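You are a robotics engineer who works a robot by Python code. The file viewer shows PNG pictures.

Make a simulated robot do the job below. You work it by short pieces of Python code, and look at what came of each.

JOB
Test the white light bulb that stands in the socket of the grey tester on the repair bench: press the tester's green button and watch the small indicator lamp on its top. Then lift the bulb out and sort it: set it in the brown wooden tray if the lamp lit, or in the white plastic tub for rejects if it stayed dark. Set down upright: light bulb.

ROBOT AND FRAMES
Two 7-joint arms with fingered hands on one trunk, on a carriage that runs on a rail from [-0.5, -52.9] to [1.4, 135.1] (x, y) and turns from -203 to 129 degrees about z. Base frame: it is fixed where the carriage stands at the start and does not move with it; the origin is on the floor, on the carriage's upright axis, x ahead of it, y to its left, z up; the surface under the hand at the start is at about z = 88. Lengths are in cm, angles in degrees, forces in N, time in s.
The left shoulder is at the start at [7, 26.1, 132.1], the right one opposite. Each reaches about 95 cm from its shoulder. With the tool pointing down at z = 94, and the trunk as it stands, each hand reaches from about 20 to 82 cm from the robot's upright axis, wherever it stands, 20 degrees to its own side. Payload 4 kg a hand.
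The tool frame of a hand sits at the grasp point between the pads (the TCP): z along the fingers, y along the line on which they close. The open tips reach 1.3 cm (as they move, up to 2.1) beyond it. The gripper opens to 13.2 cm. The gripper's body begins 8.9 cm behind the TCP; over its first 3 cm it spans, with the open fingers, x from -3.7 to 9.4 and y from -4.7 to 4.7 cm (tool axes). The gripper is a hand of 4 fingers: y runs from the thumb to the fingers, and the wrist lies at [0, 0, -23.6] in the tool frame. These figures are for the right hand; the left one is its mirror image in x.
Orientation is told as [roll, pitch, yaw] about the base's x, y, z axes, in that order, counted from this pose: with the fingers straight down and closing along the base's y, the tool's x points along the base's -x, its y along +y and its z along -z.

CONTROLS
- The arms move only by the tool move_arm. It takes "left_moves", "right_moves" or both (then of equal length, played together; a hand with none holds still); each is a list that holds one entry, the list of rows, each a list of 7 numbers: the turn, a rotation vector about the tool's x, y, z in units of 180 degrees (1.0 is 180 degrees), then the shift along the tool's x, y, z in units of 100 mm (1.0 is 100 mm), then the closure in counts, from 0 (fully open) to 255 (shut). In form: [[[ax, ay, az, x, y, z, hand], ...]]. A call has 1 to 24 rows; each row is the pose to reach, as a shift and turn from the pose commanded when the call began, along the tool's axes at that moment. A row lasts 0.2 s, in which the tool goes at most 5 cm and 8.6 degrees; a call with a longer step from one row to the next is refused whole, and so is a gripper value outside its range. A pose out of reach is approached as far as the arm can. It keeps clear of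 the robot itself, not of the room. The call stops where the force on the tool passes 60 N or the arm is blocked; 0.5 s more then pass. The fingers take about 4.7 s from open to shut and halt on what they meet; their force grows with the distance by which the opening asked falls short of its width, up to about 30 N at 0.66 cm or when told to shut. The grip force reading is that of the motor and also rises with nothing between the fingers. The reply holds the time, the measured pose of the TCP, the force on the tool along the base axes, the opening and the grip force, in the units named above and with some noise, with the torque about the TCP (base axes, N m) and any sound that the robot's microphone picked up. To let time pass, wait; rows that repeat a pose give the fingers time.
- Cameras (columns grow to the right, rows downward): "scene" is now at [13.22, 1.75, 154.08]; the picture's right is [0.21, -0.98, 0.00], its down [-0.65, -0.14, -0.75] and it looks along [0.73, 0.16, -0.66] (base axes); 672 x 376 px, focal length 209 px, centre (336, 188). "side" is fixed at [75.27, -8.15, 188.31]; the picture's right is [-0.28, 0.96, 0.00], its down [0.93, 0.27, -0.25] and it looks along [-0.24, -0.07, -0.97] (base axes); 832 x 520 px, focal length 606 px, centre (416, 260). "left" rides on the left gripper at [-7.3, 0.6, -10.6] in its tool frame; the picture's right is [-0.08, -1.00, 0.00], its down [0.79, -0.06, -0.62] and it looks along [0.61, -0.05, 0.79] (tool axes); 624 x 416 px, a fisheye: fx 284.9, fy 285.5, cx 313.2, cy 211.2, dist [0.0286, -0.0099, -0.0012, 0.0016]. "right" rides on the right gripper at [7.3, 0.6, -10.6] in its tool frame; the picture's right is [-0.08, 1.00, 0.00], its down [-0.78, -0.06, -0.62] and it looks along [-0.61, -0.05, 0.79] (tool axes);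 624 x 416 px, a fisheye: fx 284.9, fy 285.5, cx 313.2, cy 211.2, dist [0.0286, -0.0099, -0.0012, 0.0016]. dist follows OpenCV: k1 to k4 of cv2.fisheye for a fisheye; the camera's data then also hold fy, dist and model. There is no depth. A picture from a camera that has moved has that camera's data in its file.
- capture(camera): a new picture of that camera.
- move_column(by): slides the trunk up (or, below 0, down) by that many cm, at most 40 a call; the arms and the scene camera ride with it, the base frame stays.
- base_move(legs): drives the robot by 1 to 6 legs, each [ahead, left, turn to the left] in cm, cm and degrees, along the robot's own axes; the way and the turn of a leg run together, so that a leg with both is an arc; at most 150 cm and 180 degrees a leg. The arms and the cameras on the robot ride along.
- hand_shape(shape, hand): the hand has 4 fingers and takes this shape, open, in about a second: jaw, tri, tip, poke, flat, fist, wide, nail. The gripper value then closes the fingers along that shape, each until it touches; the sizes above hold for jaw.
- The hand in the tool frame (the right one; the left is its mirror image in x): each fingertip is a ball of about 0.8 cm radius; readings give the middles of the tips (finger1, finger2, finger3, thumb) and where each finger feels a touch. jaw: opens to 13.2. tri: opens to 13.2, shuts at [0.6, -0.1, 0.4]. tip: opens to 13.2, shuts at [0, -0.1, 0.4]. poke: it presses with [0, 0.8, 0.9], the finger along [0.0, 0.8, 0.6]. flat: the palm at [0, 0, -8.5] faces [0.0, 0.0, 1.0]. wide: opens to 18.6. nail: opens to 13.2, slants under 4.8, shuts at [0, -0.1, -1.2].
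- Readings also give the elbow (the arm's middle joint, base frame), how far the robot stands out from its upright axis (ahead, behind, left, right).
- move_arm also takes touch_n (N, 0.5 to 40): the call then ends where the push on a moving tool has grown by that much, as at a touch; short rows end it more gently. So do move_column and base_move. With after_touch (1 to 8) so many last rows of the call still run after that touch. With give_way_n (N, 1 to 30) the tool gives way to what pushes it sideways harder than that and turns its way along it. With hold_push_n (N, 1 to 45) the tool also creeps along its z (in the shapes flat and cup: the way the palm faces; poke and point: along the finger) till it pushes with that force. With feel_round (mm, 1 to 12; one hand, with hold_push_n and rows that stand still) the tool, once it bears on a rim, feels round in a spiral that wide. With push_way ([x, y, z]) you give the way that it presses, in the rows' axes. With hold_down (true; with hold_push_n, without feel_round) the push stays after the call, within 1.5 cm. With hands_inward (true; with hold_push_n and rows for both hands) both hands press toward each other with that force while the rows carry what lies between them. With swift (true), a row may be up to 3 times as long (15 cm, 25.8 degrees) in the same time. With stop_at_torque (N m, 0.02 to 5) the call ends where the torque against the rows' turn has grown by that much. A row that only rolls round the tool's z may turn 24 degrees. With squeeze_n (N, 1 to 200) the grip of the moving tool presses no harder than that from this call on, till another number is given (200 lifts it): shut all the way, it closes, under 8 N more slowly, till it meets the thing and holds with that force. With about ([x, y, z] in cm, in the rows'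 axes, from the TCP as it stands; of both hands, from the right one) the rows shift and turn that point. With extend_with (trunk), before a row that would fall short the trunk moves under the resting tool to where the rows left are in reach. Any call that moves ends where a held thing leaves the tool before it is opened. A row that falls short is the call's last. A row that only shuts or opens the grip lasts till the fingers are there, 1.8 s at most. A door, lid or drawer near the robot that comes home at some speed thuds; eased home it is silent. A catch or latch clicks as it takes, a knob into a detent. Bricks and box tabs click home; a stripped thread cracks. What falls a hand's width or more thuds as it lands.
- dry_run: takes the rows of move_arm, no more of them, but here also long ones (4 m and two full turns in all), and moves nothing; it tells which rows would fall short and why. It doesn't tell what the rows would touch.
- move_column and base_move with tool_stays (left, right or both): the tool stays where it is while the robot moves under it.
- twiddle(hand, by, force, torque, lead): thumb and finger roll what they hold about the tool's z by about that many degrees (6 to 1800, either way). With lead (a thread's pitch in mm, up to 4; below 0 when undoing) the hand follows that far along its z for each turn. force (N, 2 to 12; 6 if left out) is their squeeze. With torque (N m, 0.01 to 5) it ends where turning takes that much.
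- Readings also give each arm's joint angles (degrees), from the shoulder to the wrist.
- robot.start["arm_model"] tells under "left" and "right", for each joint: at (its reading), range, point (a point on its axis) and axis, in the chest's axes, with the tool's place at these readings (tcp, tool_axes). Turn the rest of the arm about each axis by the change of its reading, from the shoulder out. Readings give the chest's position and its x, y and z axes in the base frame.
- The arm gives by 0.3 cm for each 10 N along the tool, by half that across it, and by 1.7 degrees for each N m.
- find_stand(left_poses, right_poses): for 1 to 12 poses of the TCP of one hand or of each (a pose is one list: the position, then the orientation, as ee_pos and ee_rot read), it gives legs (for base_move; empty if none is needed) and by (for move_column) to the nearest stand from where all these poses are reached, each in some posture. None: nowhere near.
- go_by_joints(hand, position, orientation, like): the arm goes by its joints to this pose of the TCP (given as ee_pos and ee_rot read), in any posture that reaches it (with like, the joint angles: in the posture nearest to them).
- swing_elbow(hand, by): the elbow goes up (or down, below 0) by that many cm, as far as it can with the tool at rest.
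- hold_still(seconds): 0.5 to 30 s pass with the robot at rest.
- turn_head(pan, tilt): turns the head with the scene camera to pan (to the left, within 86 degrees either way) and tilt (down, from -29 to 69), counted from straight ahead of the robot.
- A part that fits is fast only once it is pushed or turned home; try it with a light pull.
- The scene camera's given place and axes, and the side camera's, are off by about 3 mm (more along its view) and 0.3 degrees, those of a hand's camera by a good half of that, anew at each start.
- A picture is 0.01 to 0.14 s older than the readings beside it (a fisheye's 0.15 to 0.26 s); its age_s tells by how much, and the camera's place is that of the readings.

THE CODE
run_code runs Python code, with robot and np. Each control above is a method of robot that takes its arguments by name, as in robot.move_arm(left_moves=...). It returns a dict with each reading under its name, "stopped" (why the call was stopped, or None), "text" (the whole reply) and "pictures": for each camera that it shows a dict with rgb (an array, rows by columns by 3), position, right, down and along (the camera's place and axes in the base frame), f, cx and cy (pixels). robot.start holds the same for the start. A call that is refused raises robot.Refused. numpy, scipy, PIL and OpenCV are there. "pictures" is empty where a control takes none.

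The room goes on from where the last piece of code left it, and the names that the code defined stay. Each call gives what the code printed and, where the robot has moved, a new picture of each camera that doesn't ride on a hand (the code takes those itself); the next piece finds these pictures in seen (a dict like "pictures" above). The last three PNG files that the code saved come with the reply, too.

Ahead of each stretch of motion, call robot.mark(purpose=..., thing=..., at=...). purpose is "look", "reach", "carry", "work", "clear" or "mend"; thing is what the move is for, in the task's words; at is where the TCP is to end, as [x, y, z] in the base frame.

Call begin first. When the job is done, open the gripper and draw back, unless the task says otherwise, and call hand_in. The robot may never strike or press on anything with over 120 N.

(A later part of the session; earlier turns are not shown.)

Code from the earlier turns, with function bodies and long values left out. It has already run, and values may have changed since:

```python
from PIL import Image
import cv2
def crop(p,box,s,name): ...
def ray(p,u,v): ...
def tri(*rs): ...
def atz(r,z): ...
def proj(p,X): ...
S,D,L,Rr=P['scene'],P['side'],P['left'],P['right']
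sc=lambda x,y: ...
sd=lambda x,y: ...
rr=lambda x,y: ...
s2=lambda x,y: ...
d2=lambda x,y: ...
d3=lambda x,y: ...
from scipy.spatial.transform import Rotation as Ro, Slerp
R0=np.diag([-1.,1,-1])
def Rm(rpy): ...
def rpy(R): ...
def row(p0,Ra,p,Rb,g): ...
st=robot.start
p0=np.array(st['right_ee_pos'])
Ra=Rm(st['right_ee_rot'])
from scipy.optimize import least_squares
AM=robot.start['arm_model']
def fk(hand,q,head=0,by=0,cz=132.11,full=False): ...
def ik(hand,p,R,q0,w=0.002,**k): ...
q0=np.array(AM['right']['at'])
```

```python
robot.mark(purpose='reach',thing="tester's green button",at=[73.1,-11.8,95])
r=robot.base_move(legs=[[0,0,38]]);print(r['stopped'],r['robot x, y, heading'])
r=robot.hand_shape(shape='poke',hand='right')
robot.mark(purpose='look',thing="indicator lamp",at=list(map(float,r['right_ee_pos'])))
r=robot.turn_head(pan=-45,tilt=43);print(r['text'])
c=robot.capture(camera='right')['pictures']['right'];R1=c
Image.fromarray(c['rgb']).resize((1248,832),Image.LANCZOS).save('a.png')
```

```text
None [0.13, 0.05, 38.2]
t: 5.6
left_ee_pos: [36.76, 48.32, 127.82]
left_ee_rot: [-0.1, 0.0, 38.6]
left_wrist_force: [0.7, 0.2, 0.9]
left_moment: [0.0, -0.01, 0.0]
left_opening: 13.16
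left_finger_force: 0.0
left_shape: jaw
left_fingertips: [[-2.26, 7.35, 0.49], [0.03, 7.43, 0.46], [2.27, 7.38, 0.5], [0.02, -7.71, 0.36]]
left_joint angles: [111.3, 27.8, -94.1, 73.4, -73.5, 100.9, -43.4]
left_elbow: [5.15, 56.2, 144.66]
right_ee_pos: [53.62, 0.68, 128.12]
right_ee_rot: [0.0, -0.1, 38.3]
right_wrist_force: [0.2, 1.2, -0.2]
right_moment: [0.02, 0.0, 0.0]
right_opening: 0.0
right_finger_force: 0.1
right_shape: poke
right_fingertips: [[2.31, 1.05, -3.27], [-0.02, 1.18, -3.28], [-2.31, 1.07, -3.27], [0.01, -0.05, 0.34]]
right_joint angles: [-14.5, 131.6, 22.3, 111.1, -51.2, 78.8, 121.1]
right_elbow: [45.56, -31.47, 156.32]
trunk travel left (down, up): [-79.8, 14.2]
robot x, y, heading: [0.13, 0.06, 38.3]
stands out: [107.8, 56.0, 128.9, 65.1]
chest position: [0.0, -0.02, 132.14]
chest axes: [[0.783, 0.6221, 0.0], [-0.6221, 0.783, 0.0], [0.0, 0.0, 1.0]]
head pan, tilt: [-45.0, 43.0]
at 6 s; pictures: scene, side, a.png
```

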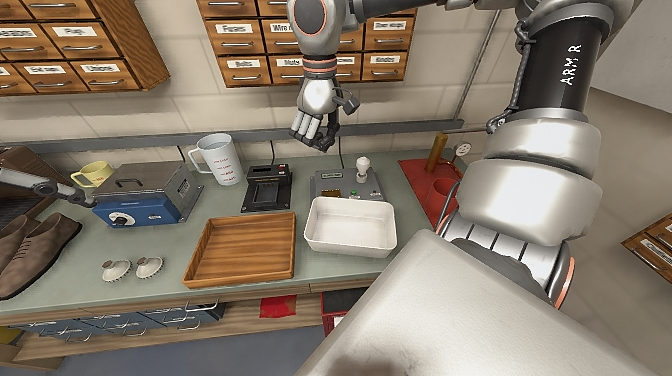

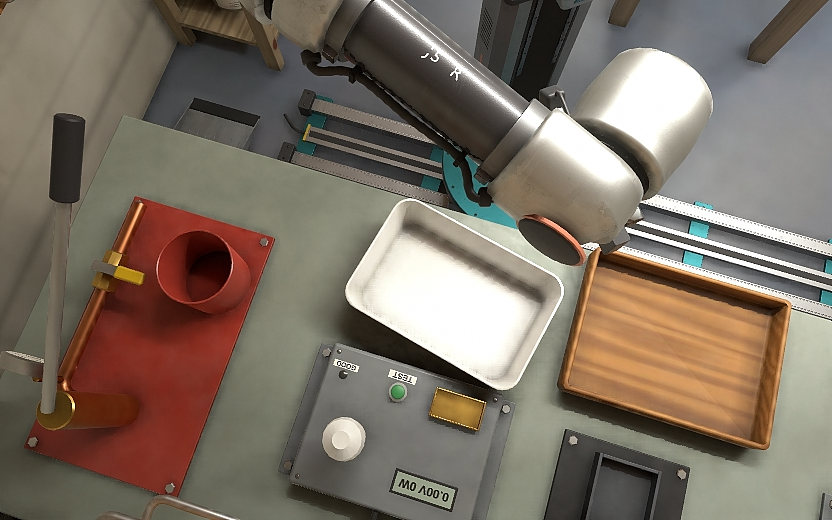

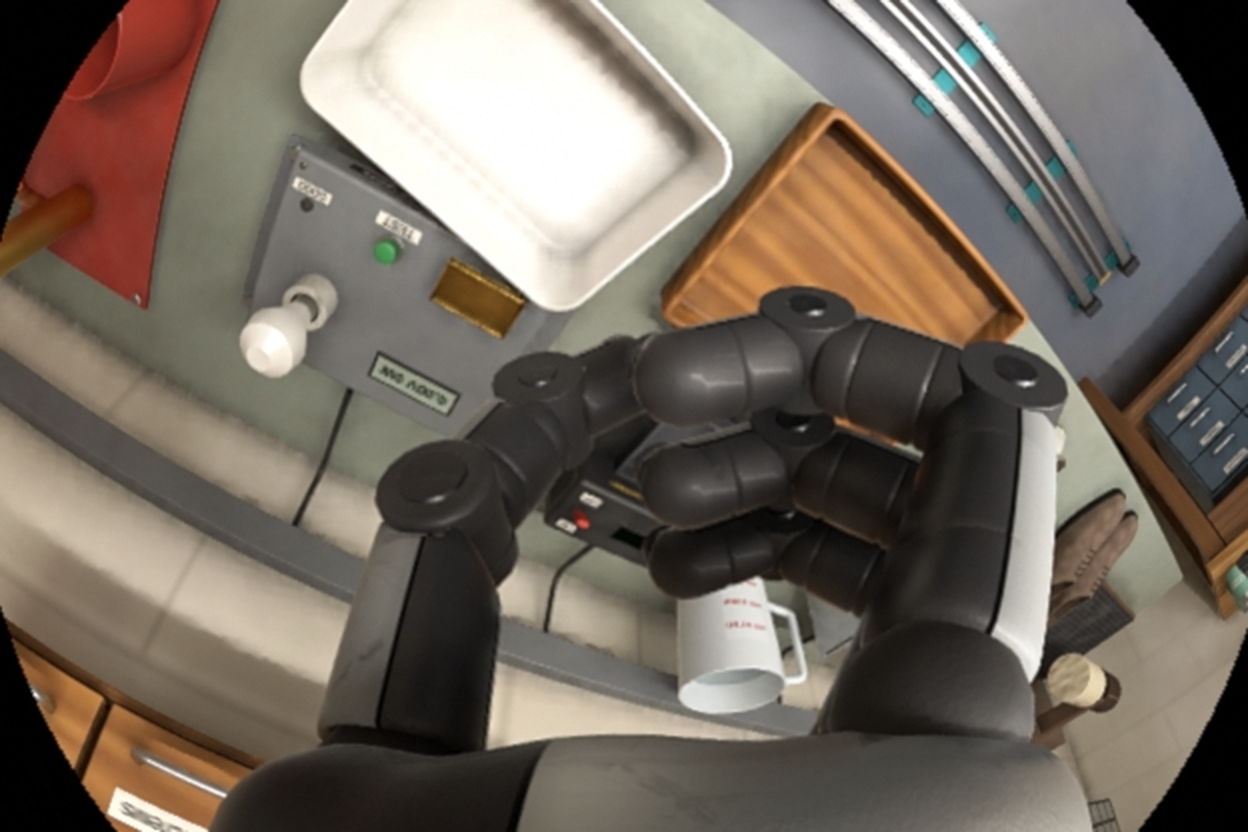

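```python
from scipy.special import comb
last=r
def bez(ctrl,n=200):
    ctrl=np.array(ctrl,float);k=len(ctrl)-1;t=np.linspace(0,1,n)[:,None]
    return sum(comb(k,i)*t**i*(1-t)**(k-i)*ctrl[i] for i in range(k+1))
def path(p0,Ra,ctrl,Rb,g0,g1,n):
    C=bez([p0]+list(ctrl));s=np.r_[0,np.cumsum(np.linalg.norm(np.diff(C,axis=0),axis=1))]
    sl=Slerp([0,1],Ro.from_matrix([Ra,Rb]));rows=[]
    for i in range(1,n+1):
        u=i/n;e=0.3*u+0.7*(3*u*u-2*u**3);e=min(e,1.)
        p=np.array([np.interp(e*s[-1],s,C[:,j]) for j in range(3)])
        rows.append(row(p0,Ra,p,sl(e).as_matrix(),g0+(g1-g0)*u))
    return rows
def cur(): return np.array(last['right_ee_pos'],float),Rm(last['right_ee_rot'])
r1=lambda x,y:ray(R1,x/2-.5,y/2-.5)
print('button',tri(sd(511,287),ray(L,487.3,11.3),rr(621,235),r1(385,252)),tri(rr(621,235),r1(385,252)))
print('bulb',tri(sd(283,481),rr(452,885),r1(259,356)),tri(rr(452,885),r1(259,356)))
print('lamp',tri(sd(292,218),rr(207,232),r1(307,205)))
p0,Ra=cur()
rows=path(p0,Ra,[[73.0,-11.9,113],[73.0,-11.9,97.7]],Rm([0,0,25]),0,0,14)
print(robot.dry_run(right_moves=[rows+[row(p0,Ra,[73,-11.9,94],Rm([0,0,25]),0),row(p0,Ra,[73,-11.9,110],Rm([0,0,25]),0),row(p0,Ra,[81.4,-17,110],Rm([0,0,25]),0),row(p0,Ra,[81.4,-17,101],Rm([0,0,25]),0),row(p0,Ra,[81.4,-17,111],Rm([0,0,25]),0),row(p0,Ra,[56,-8,111],Rm([0,0,25]),0),row(p0,Ra,[56,-8,97],Rm([0,0,25]),0)]])['text'])
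```

```text
button (array([ 73.12, -11.89,  93.32]), [0.31, 0.25, 0.15, 0.13]) (array([ 73.24, -11.99,  93.3 ]), [0.0, 0.0])
bulb (array([ 81.37, -17.05, 103.77]), [0.14, 0.16, 0.03]) (array([ 81.57, -17.12, 103.62]), [0.07, 0.07])
lamp (array([ 72.87, -20.88,  92.7 ]), [0.2, 0.23, 0.21])
every row is in reach
right fingertips at the last pose, as now bent (base frame): [[53.4, -8.1, 100.3], [55.5, -7.1, 100.3], [57.6, -6.1, 100.3], [56.0, -8.1, 96.7]]
at 6 s; pictures: scene, side
```

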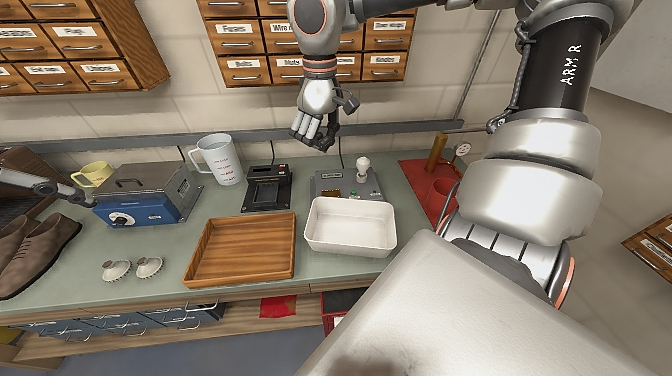

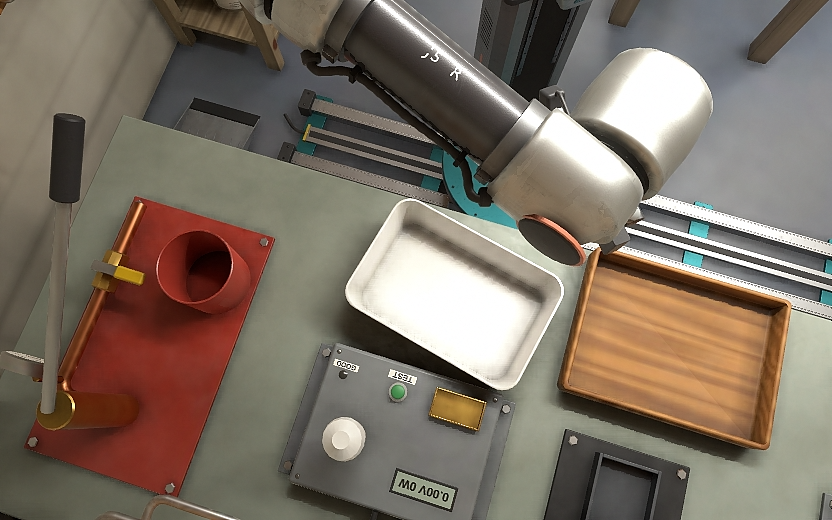

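```python
robot.mark(purpose='reach',thing="tester's green button",at=[73.15,-11.95,97.2])
rows=path(p0,Ra,[[73.0,-11.9,113],[73.15,-11.95,97.2]],Rm([0,0,25]),0,0,14)
last=r=robot.move_arm(right_moves=[rows])
def show(r):
    print('stopped',r['stopped']);print('\n'.join(l for l in r['text'].split('\n') if not l.startswith('left_')))
show(r)
R2=robot.capture(camera='right')['pictures']['right']
Image.fromarray(R2['rgb']).resize((1248,832),Image.LANCZOS).save('a.png')
print(proj(R2,[73.15,-11.95,93.3])*2,proj(R2,[81.45,-17.1,103.7])*2)
```

```text
stopped None
t: 8.8
right_ee_pos: [73.17, -12.0, 97.08]
right_ee_rot: [-0.1, 0.1, 25.3]
right_wrist_force: [0.0, -0.6, 0.4]
right_moment: [0.05, 0.03, 0.02]
right_opening: 0.0
right_finger_force: 0.2
right_shape: poke
right_fingertips: [[2.31, 1.05, -3.27], [-0.02, 1.18, -3.28], [-2.31, 1.07, -3.27], [0.01, -0.05, 0.34]]
right_joint angles: [-53.5, 117.8, 13.0, 83.5, -63.2, 51.2, 103.5]
right_elbow: [54.82, -31.44, 140.31]
right joints allow a turn about the tool's z of: [110.0, -280.0]
trunk travel left (down, up): [-79.8, 14.2]
robot x, y, heading: [0.13, 0.06, 38.3]
stands out: [107.8, 56.0, 128.9, 68.0]
chest position: [0.09, 0.08, 132.18]
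chest axes: [[0.783, 0.6221, -0.0003], [-0.6221, 0.783, 0.0001], [0.0003, 0.0001, 1.0]]
head pan, tilt: [-45.0, 43.0]
[631.55 307.  ] [317.69 738.02]
at 9 s; pictures: scene, side, a.png
```

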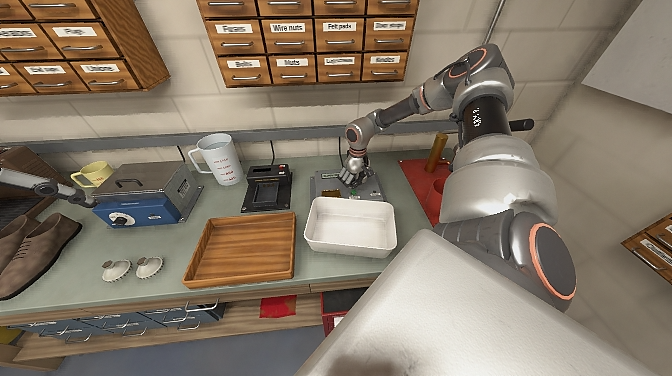

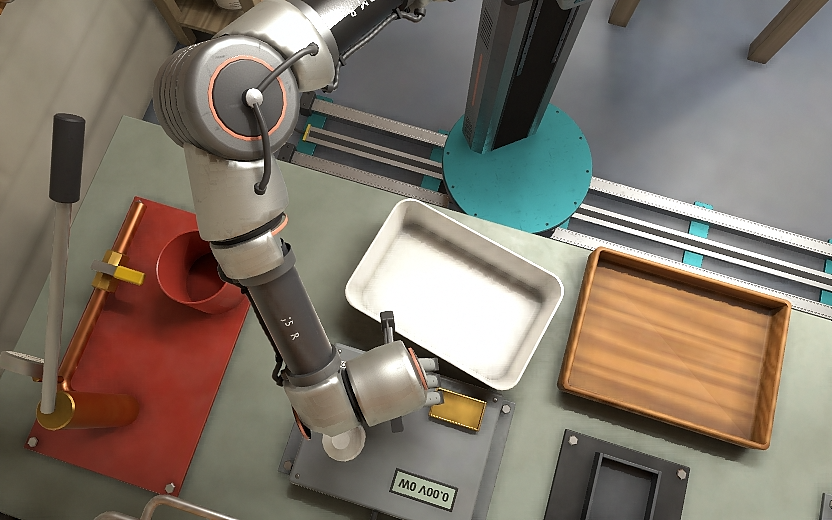

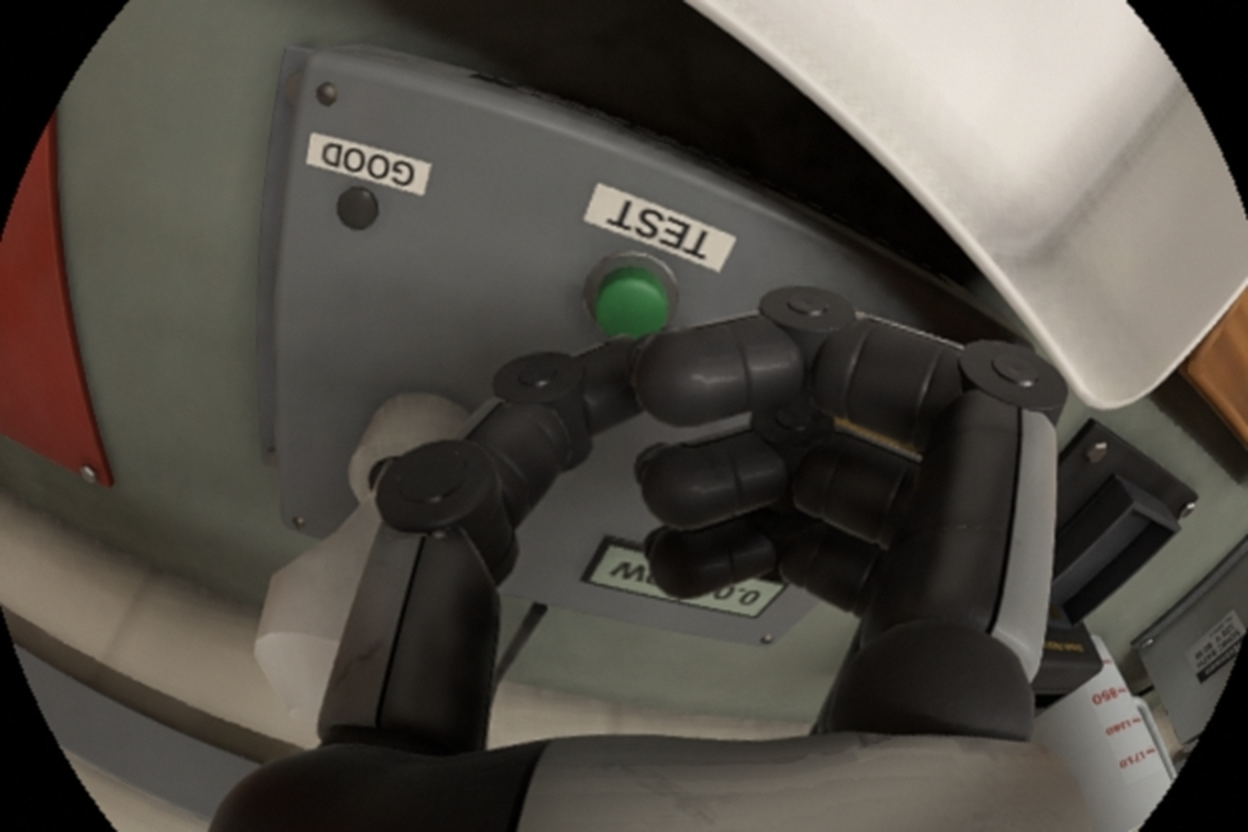

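```python
robot.mark(purpose='work',thing="tester's green button",at=[73.15,-11.95,94.0])
ds=[0.7,1.4,1.9,2.25,2.5,2.7,2.85,3.0,3.15,3.3,3.45,3.6,3.75]
last=r=robot.move_arm(right_moves=[[[0,0,0,0,0,d/10,0] for d in ds]],touch_n=7)
show(r)
ims=[]
for i in range(3):
    c=robot.capture(camera='right');R3=c['pictures']['right'];ims.append(R3['rgb']);print(c.get('t'),c.get('right_wrist_force'))
print(r['pictures'].keys())
Image.fromarray(np.vstack([np.hstack([r['pictures'].get('right',R2)['rgb'],ims[0]]),np.hstack(ims[1:])])).save('a.png')
```

```text
stopped stopped in row 11 (right hand): the force on the tool changed by as much as was asked; the commanded pose now lies on the row's line, as far along as the tool got
t: 11.6
right_ee_pos: [73.09, -12.0, 94.38]
right_ee_rot: [-0.1, -0.2, 25.3]
right_wrist_force: [-0.6, 0.5, 3.0]
right_moment: [0.0, 0.03, 0.01]
right_opening: 0.0
right_finger_force: 0.0
right_shape: poke
right_fingertips: [[2.31, 1.05, -3.27], [-0.02, 1.18, -3.28], [-2.31, 1.07, -3.27], [0.06, 0.15, 0.24]]
right_touch: [-, -, -, [-0.11, 0.42, 1.37]]
right_joint angles: [-58.5, 118.8, 13.9, 82.1, -62.0, 47.4, 102.8]
right_elbow: [55.59, -30.55, 139.3]
right joints allow a turn about the tool's z of: [110.0, -280.0]
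trunk travel left (down, up): [-79.9, 14.1]
robot x, y, heading: [0.13, 0.07, 38.3]
stands out: [107.8, 56.0, 128.9, 67.7]
chest position: [0.02, 0.03, 132.19]
chest axes: [[0.7829, 0.6222, 0.0001], [-0.6222, 0.7829, -0.0003], [-0.0003, 0.0001, 1.0]]
head pan, tilt: [-45.0, 43.0]
heard: click
stopped in row 11 (right hand): the force on the tool changed by as much as was asked; the commanded pose now lies on the row's line, as far along as the tool got
None None
None None
None None
dict_keys([])
at 12 s; pictures: scene, side, a.png
```

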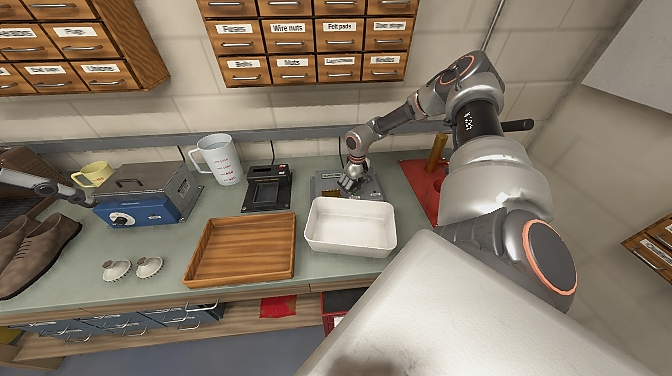

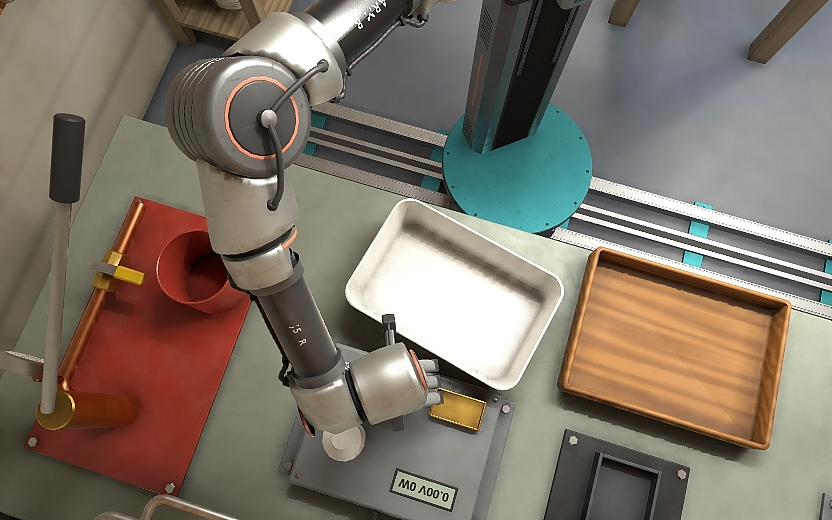

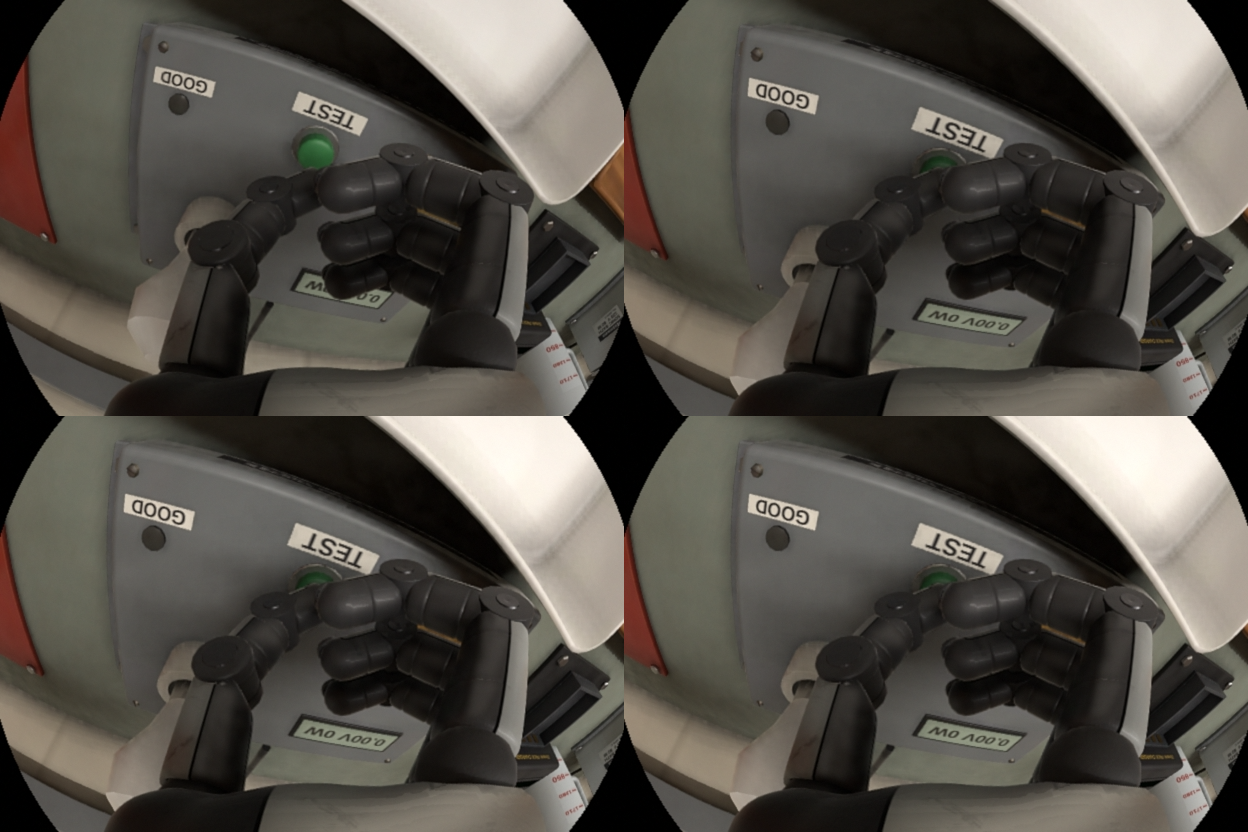

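```python
robot.mark(purpose='work',thing="tester's green button",at=[73.15,-11.95,94.1])
last=r=robot.move_arm(right_moves=[[[0,0,0,0,0,0,0]]*4],hold_push_n=8,hold_down=True,push_way=[0,0,1])
show(r)
ims=[robot.capture(camera='right')['pictures']['right']['rgb']]
for i in range(3):
    last=r=robot.hold_still(seconds=0.5);print(r['t'],r['right_ee_pos'],r['right_wrist_force'],r['right_fingertips'][3],r.get('heard'))
    R4=robot.capture(camera='right')['pictures']['right'];ims.append(R4['rgb'])
Image.fromarray(np.vstack([np.hstack(ims[:2]),np.hstack(ims[2:])])).save('a.png')
```

```text
stopped None
t: 12.6
right_ee_pos: [73.19, -12.08, 94.21]
right_ee_rot: [-0.1, -0.2, 25.3]
right_wrist_force: [-0.8, 0.3, 5.8]
right_mean force: [0.42, 0.17, 5.13]
right_still pressing with: 8
right_moment: [0.02, 0.03, 0.03]
right_opening: 0.0
right_finger_force: 0.2
right_shape: poke
right_fingertips: [[2.31, 1.05, -3.27], [-0.02, 1.18, -3.28], [-2.31, 1.07, -3.27], [0.06, 0.15, 0.24]]
right_touch: [-, -, -, [-0.08, 0.4, 1.45]]
right_joint angles: [-58.8, 118.7, 14.0, 82.0, -61.8, 47.2, 102.6]
right_elbow: [55.59, -30.55, 139.3]
right joints allow a turn about the tool's z of: [110.0, -280.0]
trunk travel left (down, up): [-79.9, 14.1]
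robot x, y, heading: [0.13, 0.06, 38.3]
stands out: [107.8, 56.0, 128.9, 67.7]
chest position: [-0.17, -0.05, 132.06]
chest axes: [[0.783, 0.6221, 0.0006], [-0.6221, 0.783, -0.0006], [-0.0008, 0.0001, 1.0]]
head pan, tilt: [-45.0, 43.0]
13.1 [73.18, -12.07, 94.21] [0.8, -1.1, 9.6] [0.06, 0.15, 0.24] None
13.6 [73.01, -12.07, 94.27] [-0.8, -1.2, 8.2] [0.0, -0.08, 0.4] None
14.1 [73.01, -12.06, 94.26] [-1.1, -0.1, 7.7] [0.0, -0.08, 0.4] None
at 14 s; pictures: scene, side, a.png
```

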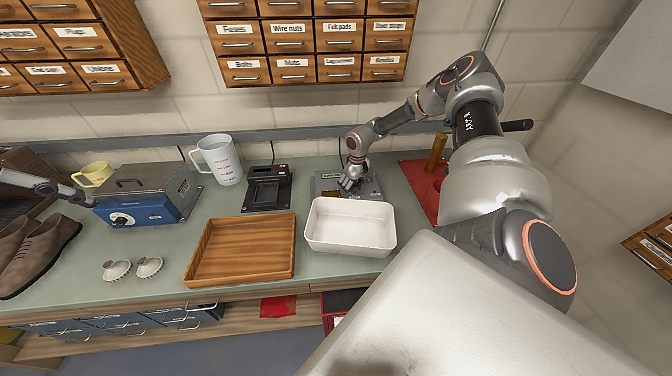

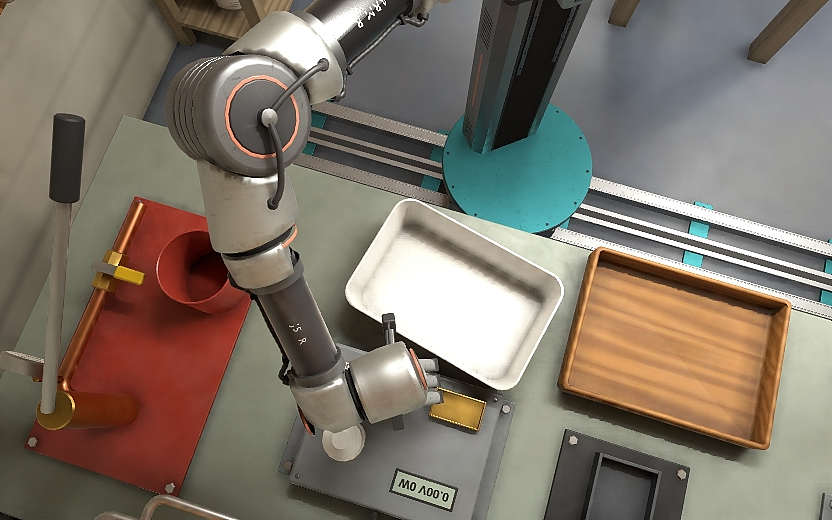

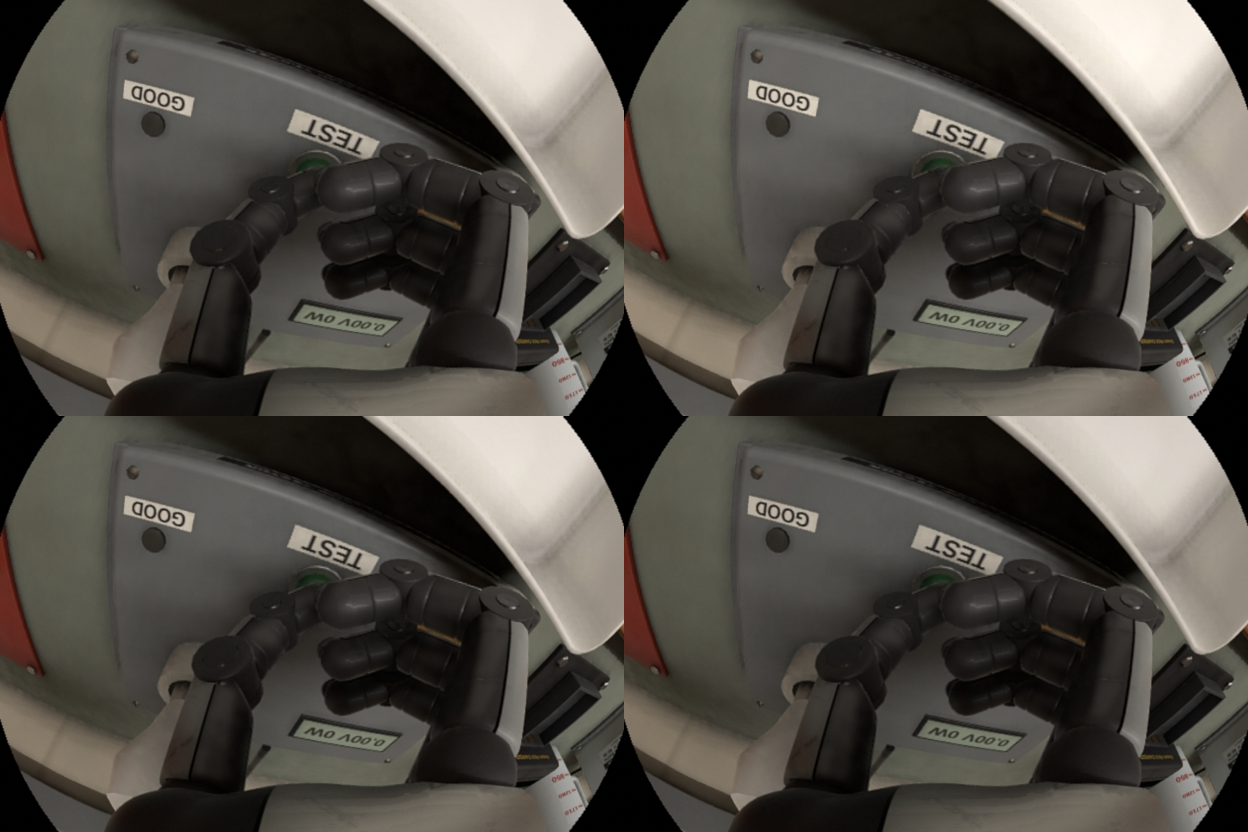

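```python
B=np.array([81.45,-17.1])
def near(r):
    o,d=r;t=((B-o[:2])@d[:2])/(d[:2]@d[:2]);X=o+t*d;return round(np.linalg.norm(X[:2]-B),2),round(X[2],2)
for uv in [(272,578),(255,648),(288,715),(330,535),(358,505)]:
    print(uv,near(ray(R2,uv[0]/2-.5,uv[1]/2-.5)))
for uv in [(285,775),(550,715),(310,870),(570,820),(318,640),(445,610)]:
    print(uv,near(rr(*uv)))
def overlay(p,box,s,prof,name,B=B,dz=0):
    im=np.array(Image.fromarray(p['rgb']).crop(box).resize(((box[2]-box[0])*s,(box[3]-box[1])*s),Image.LANCZOS))
    for rad,z in prof:
        for a in np.linspace(0,2*np.pi,40):
            u=(proj(p,[B[0]+rad*np.cos(a),B[1]+rad*np.sin(a),z+dz])+.5-np.array(box[:2]))*s
            cv2.circle(im,(int(u[0]),int(u[1])),1,(255,0,0),-1)
    Image.fromarray(im).save(name)
prof=[(1.2,103.7),(2.9,101.9),(2.85,99.9),(1.45,96.6)]
overlay(R1,(105,125,185,200),12,prof,'a.png')
overlay(R2,(110,180,260,380),5,prof,'b.png')
Image.fromarray(np.hstack([R2['rgb'][110:200,275:355],R3['rgb'][110:200,275:355],R4['rgb'][110:200,275:355]])).resize((1440,540),Image.LANCZOS).save('c.png')
```

```text
(272, 578) (np.float64(2.66), np.float64(100.05))
(255, 648) (np.float64(2.31), np.float64(102.12))
(288, 715) (np.float64(0.92), np.float64(103.39))
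(330, 535) (np.float64(1.65), np.float64(97.74))
(358, 505) (np.float64(1.24), np.float64(96.18))
(285, 775) (np.float64(2.91), np.float64(99.86))
(550, 715) (np.float64(2.91), np.float64(100.38))
(310, 870) (np.float64(2.87), np.float64(102.5))
(570, 820) (np.float64(2.63), np.float64(103.16))
(318, 640) (np.float64(1.48), np.float64(96.31))
(445, 610) (np.float64(1.44), np.float64(96.56))
at 14 s; pictures: a.png, b.png, c.png
```

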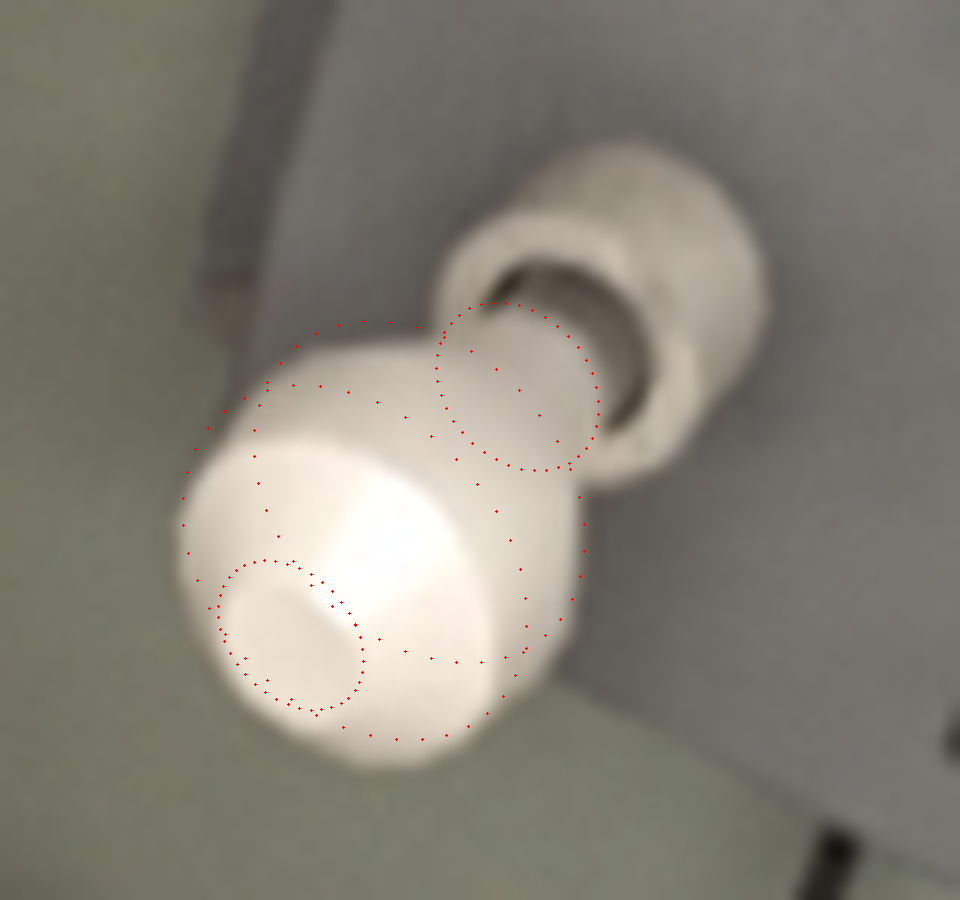

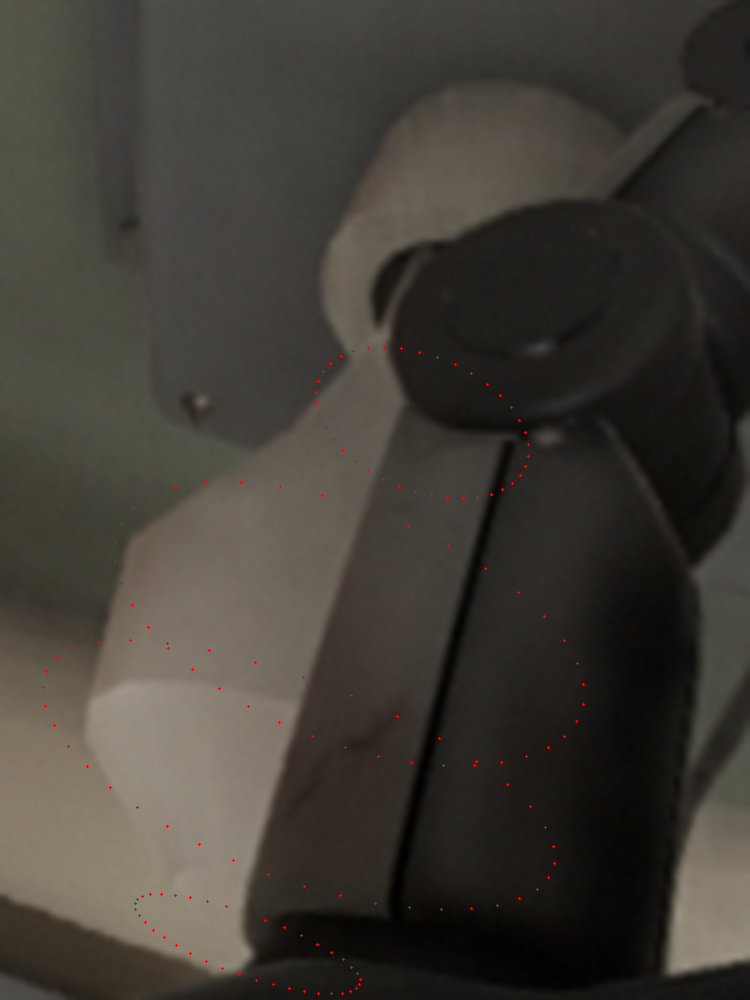

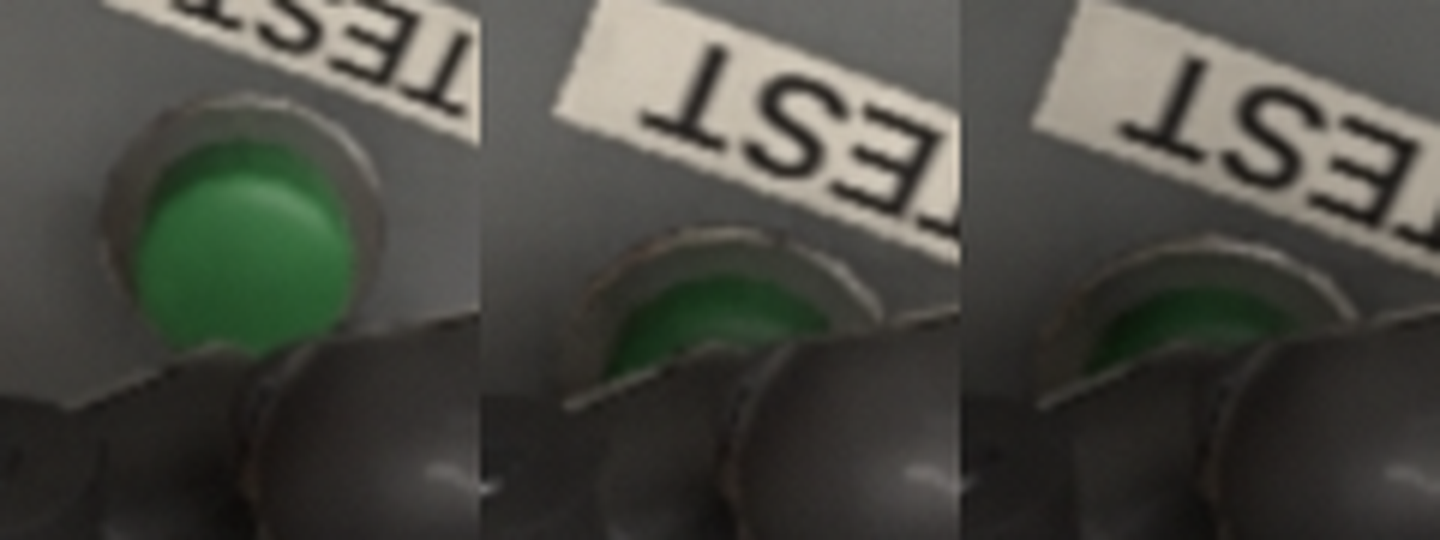

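```python
R5=robot.capture(camera='right')['pictures']['right']
def br(a): return np.clip((a/255.)**0.8*2.2*255,0,255).astype(np.uint8)
Image.fromarray(br(np.hstack([R2['rgb'][120:175,288:343],R3['rgb'][135:190,288:343],R5['rgb'][135:190,288:343]]))).resize((1485,495),Image.BICUBIC).save('a.png')
Image.fromarray(R5['rgb']).resize((1248,832),Image.LANCZOS).save('b.png')
for p in (R2,R3,R5):
    print([(v,int(p['rgb'][v,312:319,1].mean()),int(p['rgb'][v,312:319,0].mean())) for v in (range(123,146) if p is R2 else range(146,169))])
```

```text
[(123, 83, 83), (124, 83, 84), (125, 93, 95), (126, 104, 106), (127, 101, 101), (128, 80, 78), (129, 75, 71), (130, 75, 72), (131, 75, 71), (132, 74, 66), (133, 70, 54), (134, 66, 42), (135, 69, 39), (136, 71, 39), (137, 73, 38), (138, 81, 40), (139, 97, 51), (140, 113, 65), (141, 123, 76), (142, 123, 77), (143, 118, 72), (144, 112, 64), (145, 108, 59)]
[(146, 70, 72), (147, 68, 71), (148, 97, 101), (149, 91, 95), (150, 65, 66), (151, 54, 53), (152, 56, 54), (153, 58, 54), (154, 59, 54), (155, 56, 46), (156, 51, 35), (157, 48, 27), (158, 50, 26), (159, 52, 26), (160, 55, 28), (161, 60, 32), (162, 62, 36), (163, 66, 43), (164, 67, 46), (165, 62, 45), (166, 61, 49), (167, 63, 58), (168, 54, 53)]
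[(146, 65, 66), (147, 64, 65), (148, 66, 68), (149, 80, 83), (150, 93, 97), (151, 88, 91), (152, 59, 61), (153, 51, 51), (154, 53, 52), (155, 55, 52), (156, 56, 51), (157, 54, 45), (158, 49, 35), (159, 47, 28), (160, 49, 27), (161, 50, 27), (162, 52, 28), (163, 54, 33), (164, 58, 40), (165, 59, 44), (166, 57, 47), (167, 54, 50), (168, 47, 46)]
at 14 s; pictures: a.png, b.png
```

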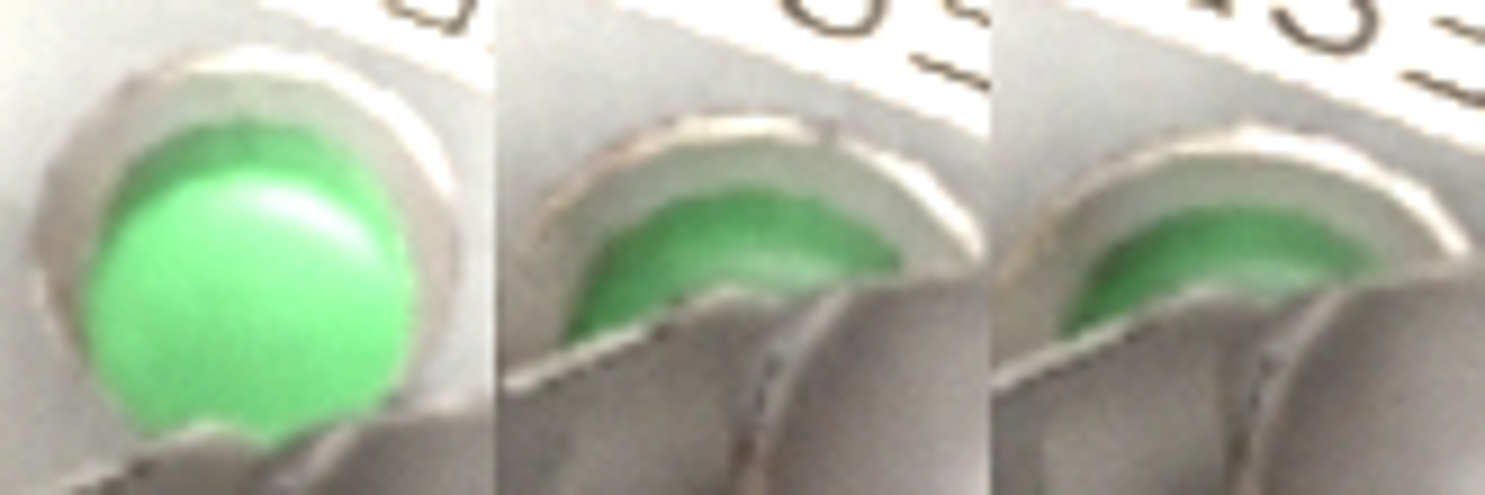

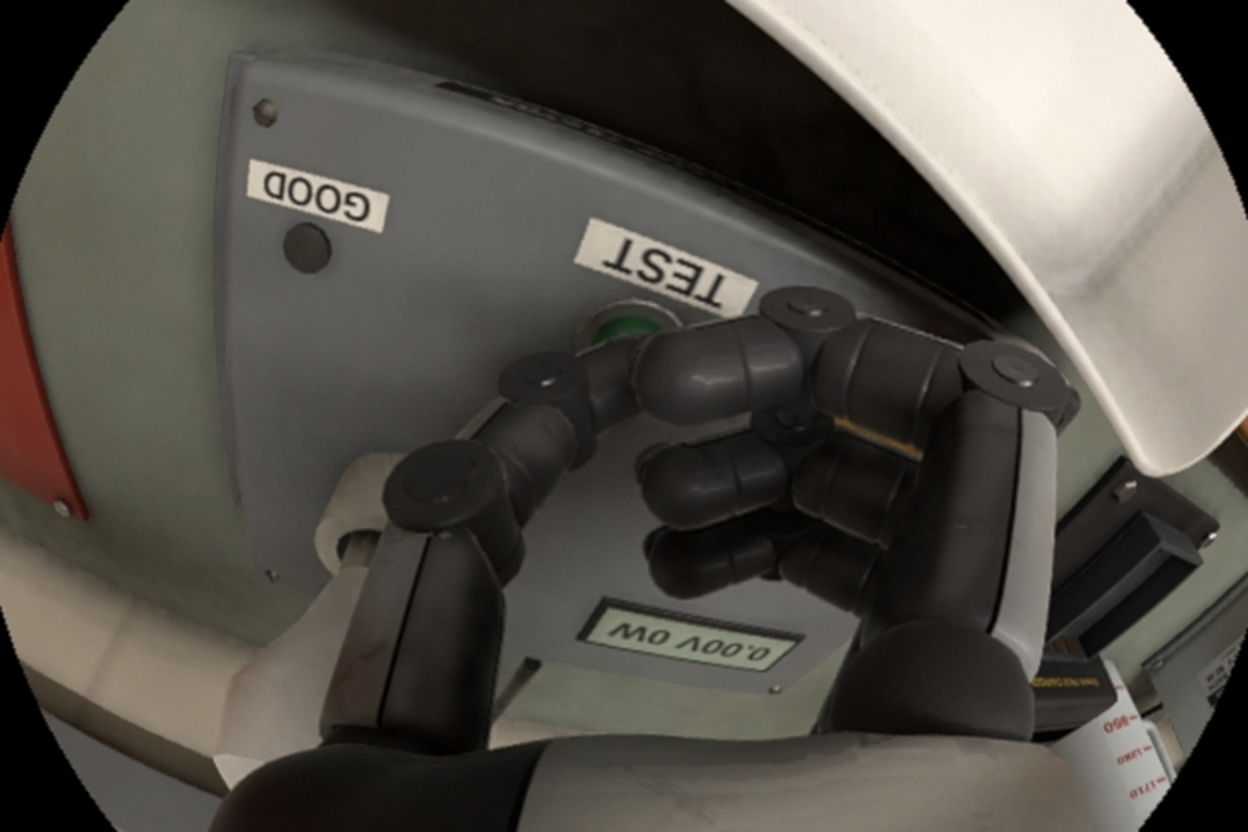

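```python
robot.mark(purpose='reach',thing="white light bulb",at=[81.45,-17.1,107.7])
p0,Ra=cur();p0=np.array([73.1,-12.03,94.0]);Ra=Rm([-0.05,0,25.25])
rows=path(p0,Ra,[[73.1,-12.03,105],[73.1,-12.03,109],[81.45,-17.1,107.7]],Rm([0,0,25]),0,0,10)
last=r=robot.move_arm(right_moves=[rows]);show(r)
a=robot.capture(camera='right')['pictures']['right']
last=r=robot.hand_shape(shape='jaw',hand='right');show(r)
R6=robot.capture(camera='right')['pictures']['right']
Image.fromarray(a['rgb']).save('b.png')
Image.fromarray(R6['rgb']).resize((1248,832),Image.LANCZOS).save('a.png')
print(proj(R6,[81.45,-17.1,103.7])*2)
```

```text
stopped None
t: 16.6
right_ee_pos: [81.49, -17.08, 107.75]
right_ee_rot: [0.0, 0.0, 24.8]
right_wrist_force: [0.5, -0.1, -0.5]
right_moment: [0.0, 0.02, -0.08]
right_opening: 0.0
right_finger_force: 0.0
right_shape: poke
right_fingertips: [[2.31, 1.05, -3.27], [-0.02, 1.18, -3.28], [-2.31, 1.07, -3.27], [-0.04, 0.0, 0.27]]
right_joint angles: [-46.5, 117.9, 13.1, 65.5, -55.1, 67.5, 86.7]
right_elbow: [53.9, -32.01, 142.59]
right joints allow a turn about the tool's z of: [90.0, -260.0]
trunk travel left (down, up): [-79.9, 14.1]
robot x, y, heading: [0.13, 0.06, 38.3]
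stands out: [107.8, 56.0, 128.9, 75.0]
chest position: [-0.0, -0.03, 132.11]
chest axes: [[0.783, 0.6221, -0.0001], [-0.6221, 0.783, 0.0], [0.0001, 0.0, 1.0]]
head pan, tilt: [-45.0, 43.0]
stopped None
t: 17.5
right_ee_pos: [81.49, -17.09, 107.76]
right_ee_rot: [-0.1, 0.0, 24.8]
right_wrist_force: [0.0, 0.3, -0.5]
right_moment: [-0.03, -0.02, -0.03]
right_opening: 12.93
right_finger_force: 0.1
right_shape: jaw
right_fingertips: [[2.34, 6.95, 0.63], [0.02, 6.89, 0.6], [-2.36, 6.99, 0.6], [-0.08, -7.38, 0.48]]
right_joint angles: [-46.4, 117.9, 13.1, 65.6, -55.2, 67.4, 86.8]
right_elbow: [53.68, -32.35, 142.35]
trunk travel left (down, up): [-79.9, 14.1]
robot x, y, heading: [0.13, 0.06, 38.3]
stands out: [107.8, 56.0, 128.9, 75.0]
chest position: [-0.01, -0.04, 132.11]
chest axes: [[0.783, 0.6221, 0.0], [-0.6221, 0.783, 0.0], [0.0, 0.0, 1.0]]
head pan, tilt: [-45.0, 43.0]
[627.62 302.57]
at 17 s; pictures: scene, side, b.png, a.png
```

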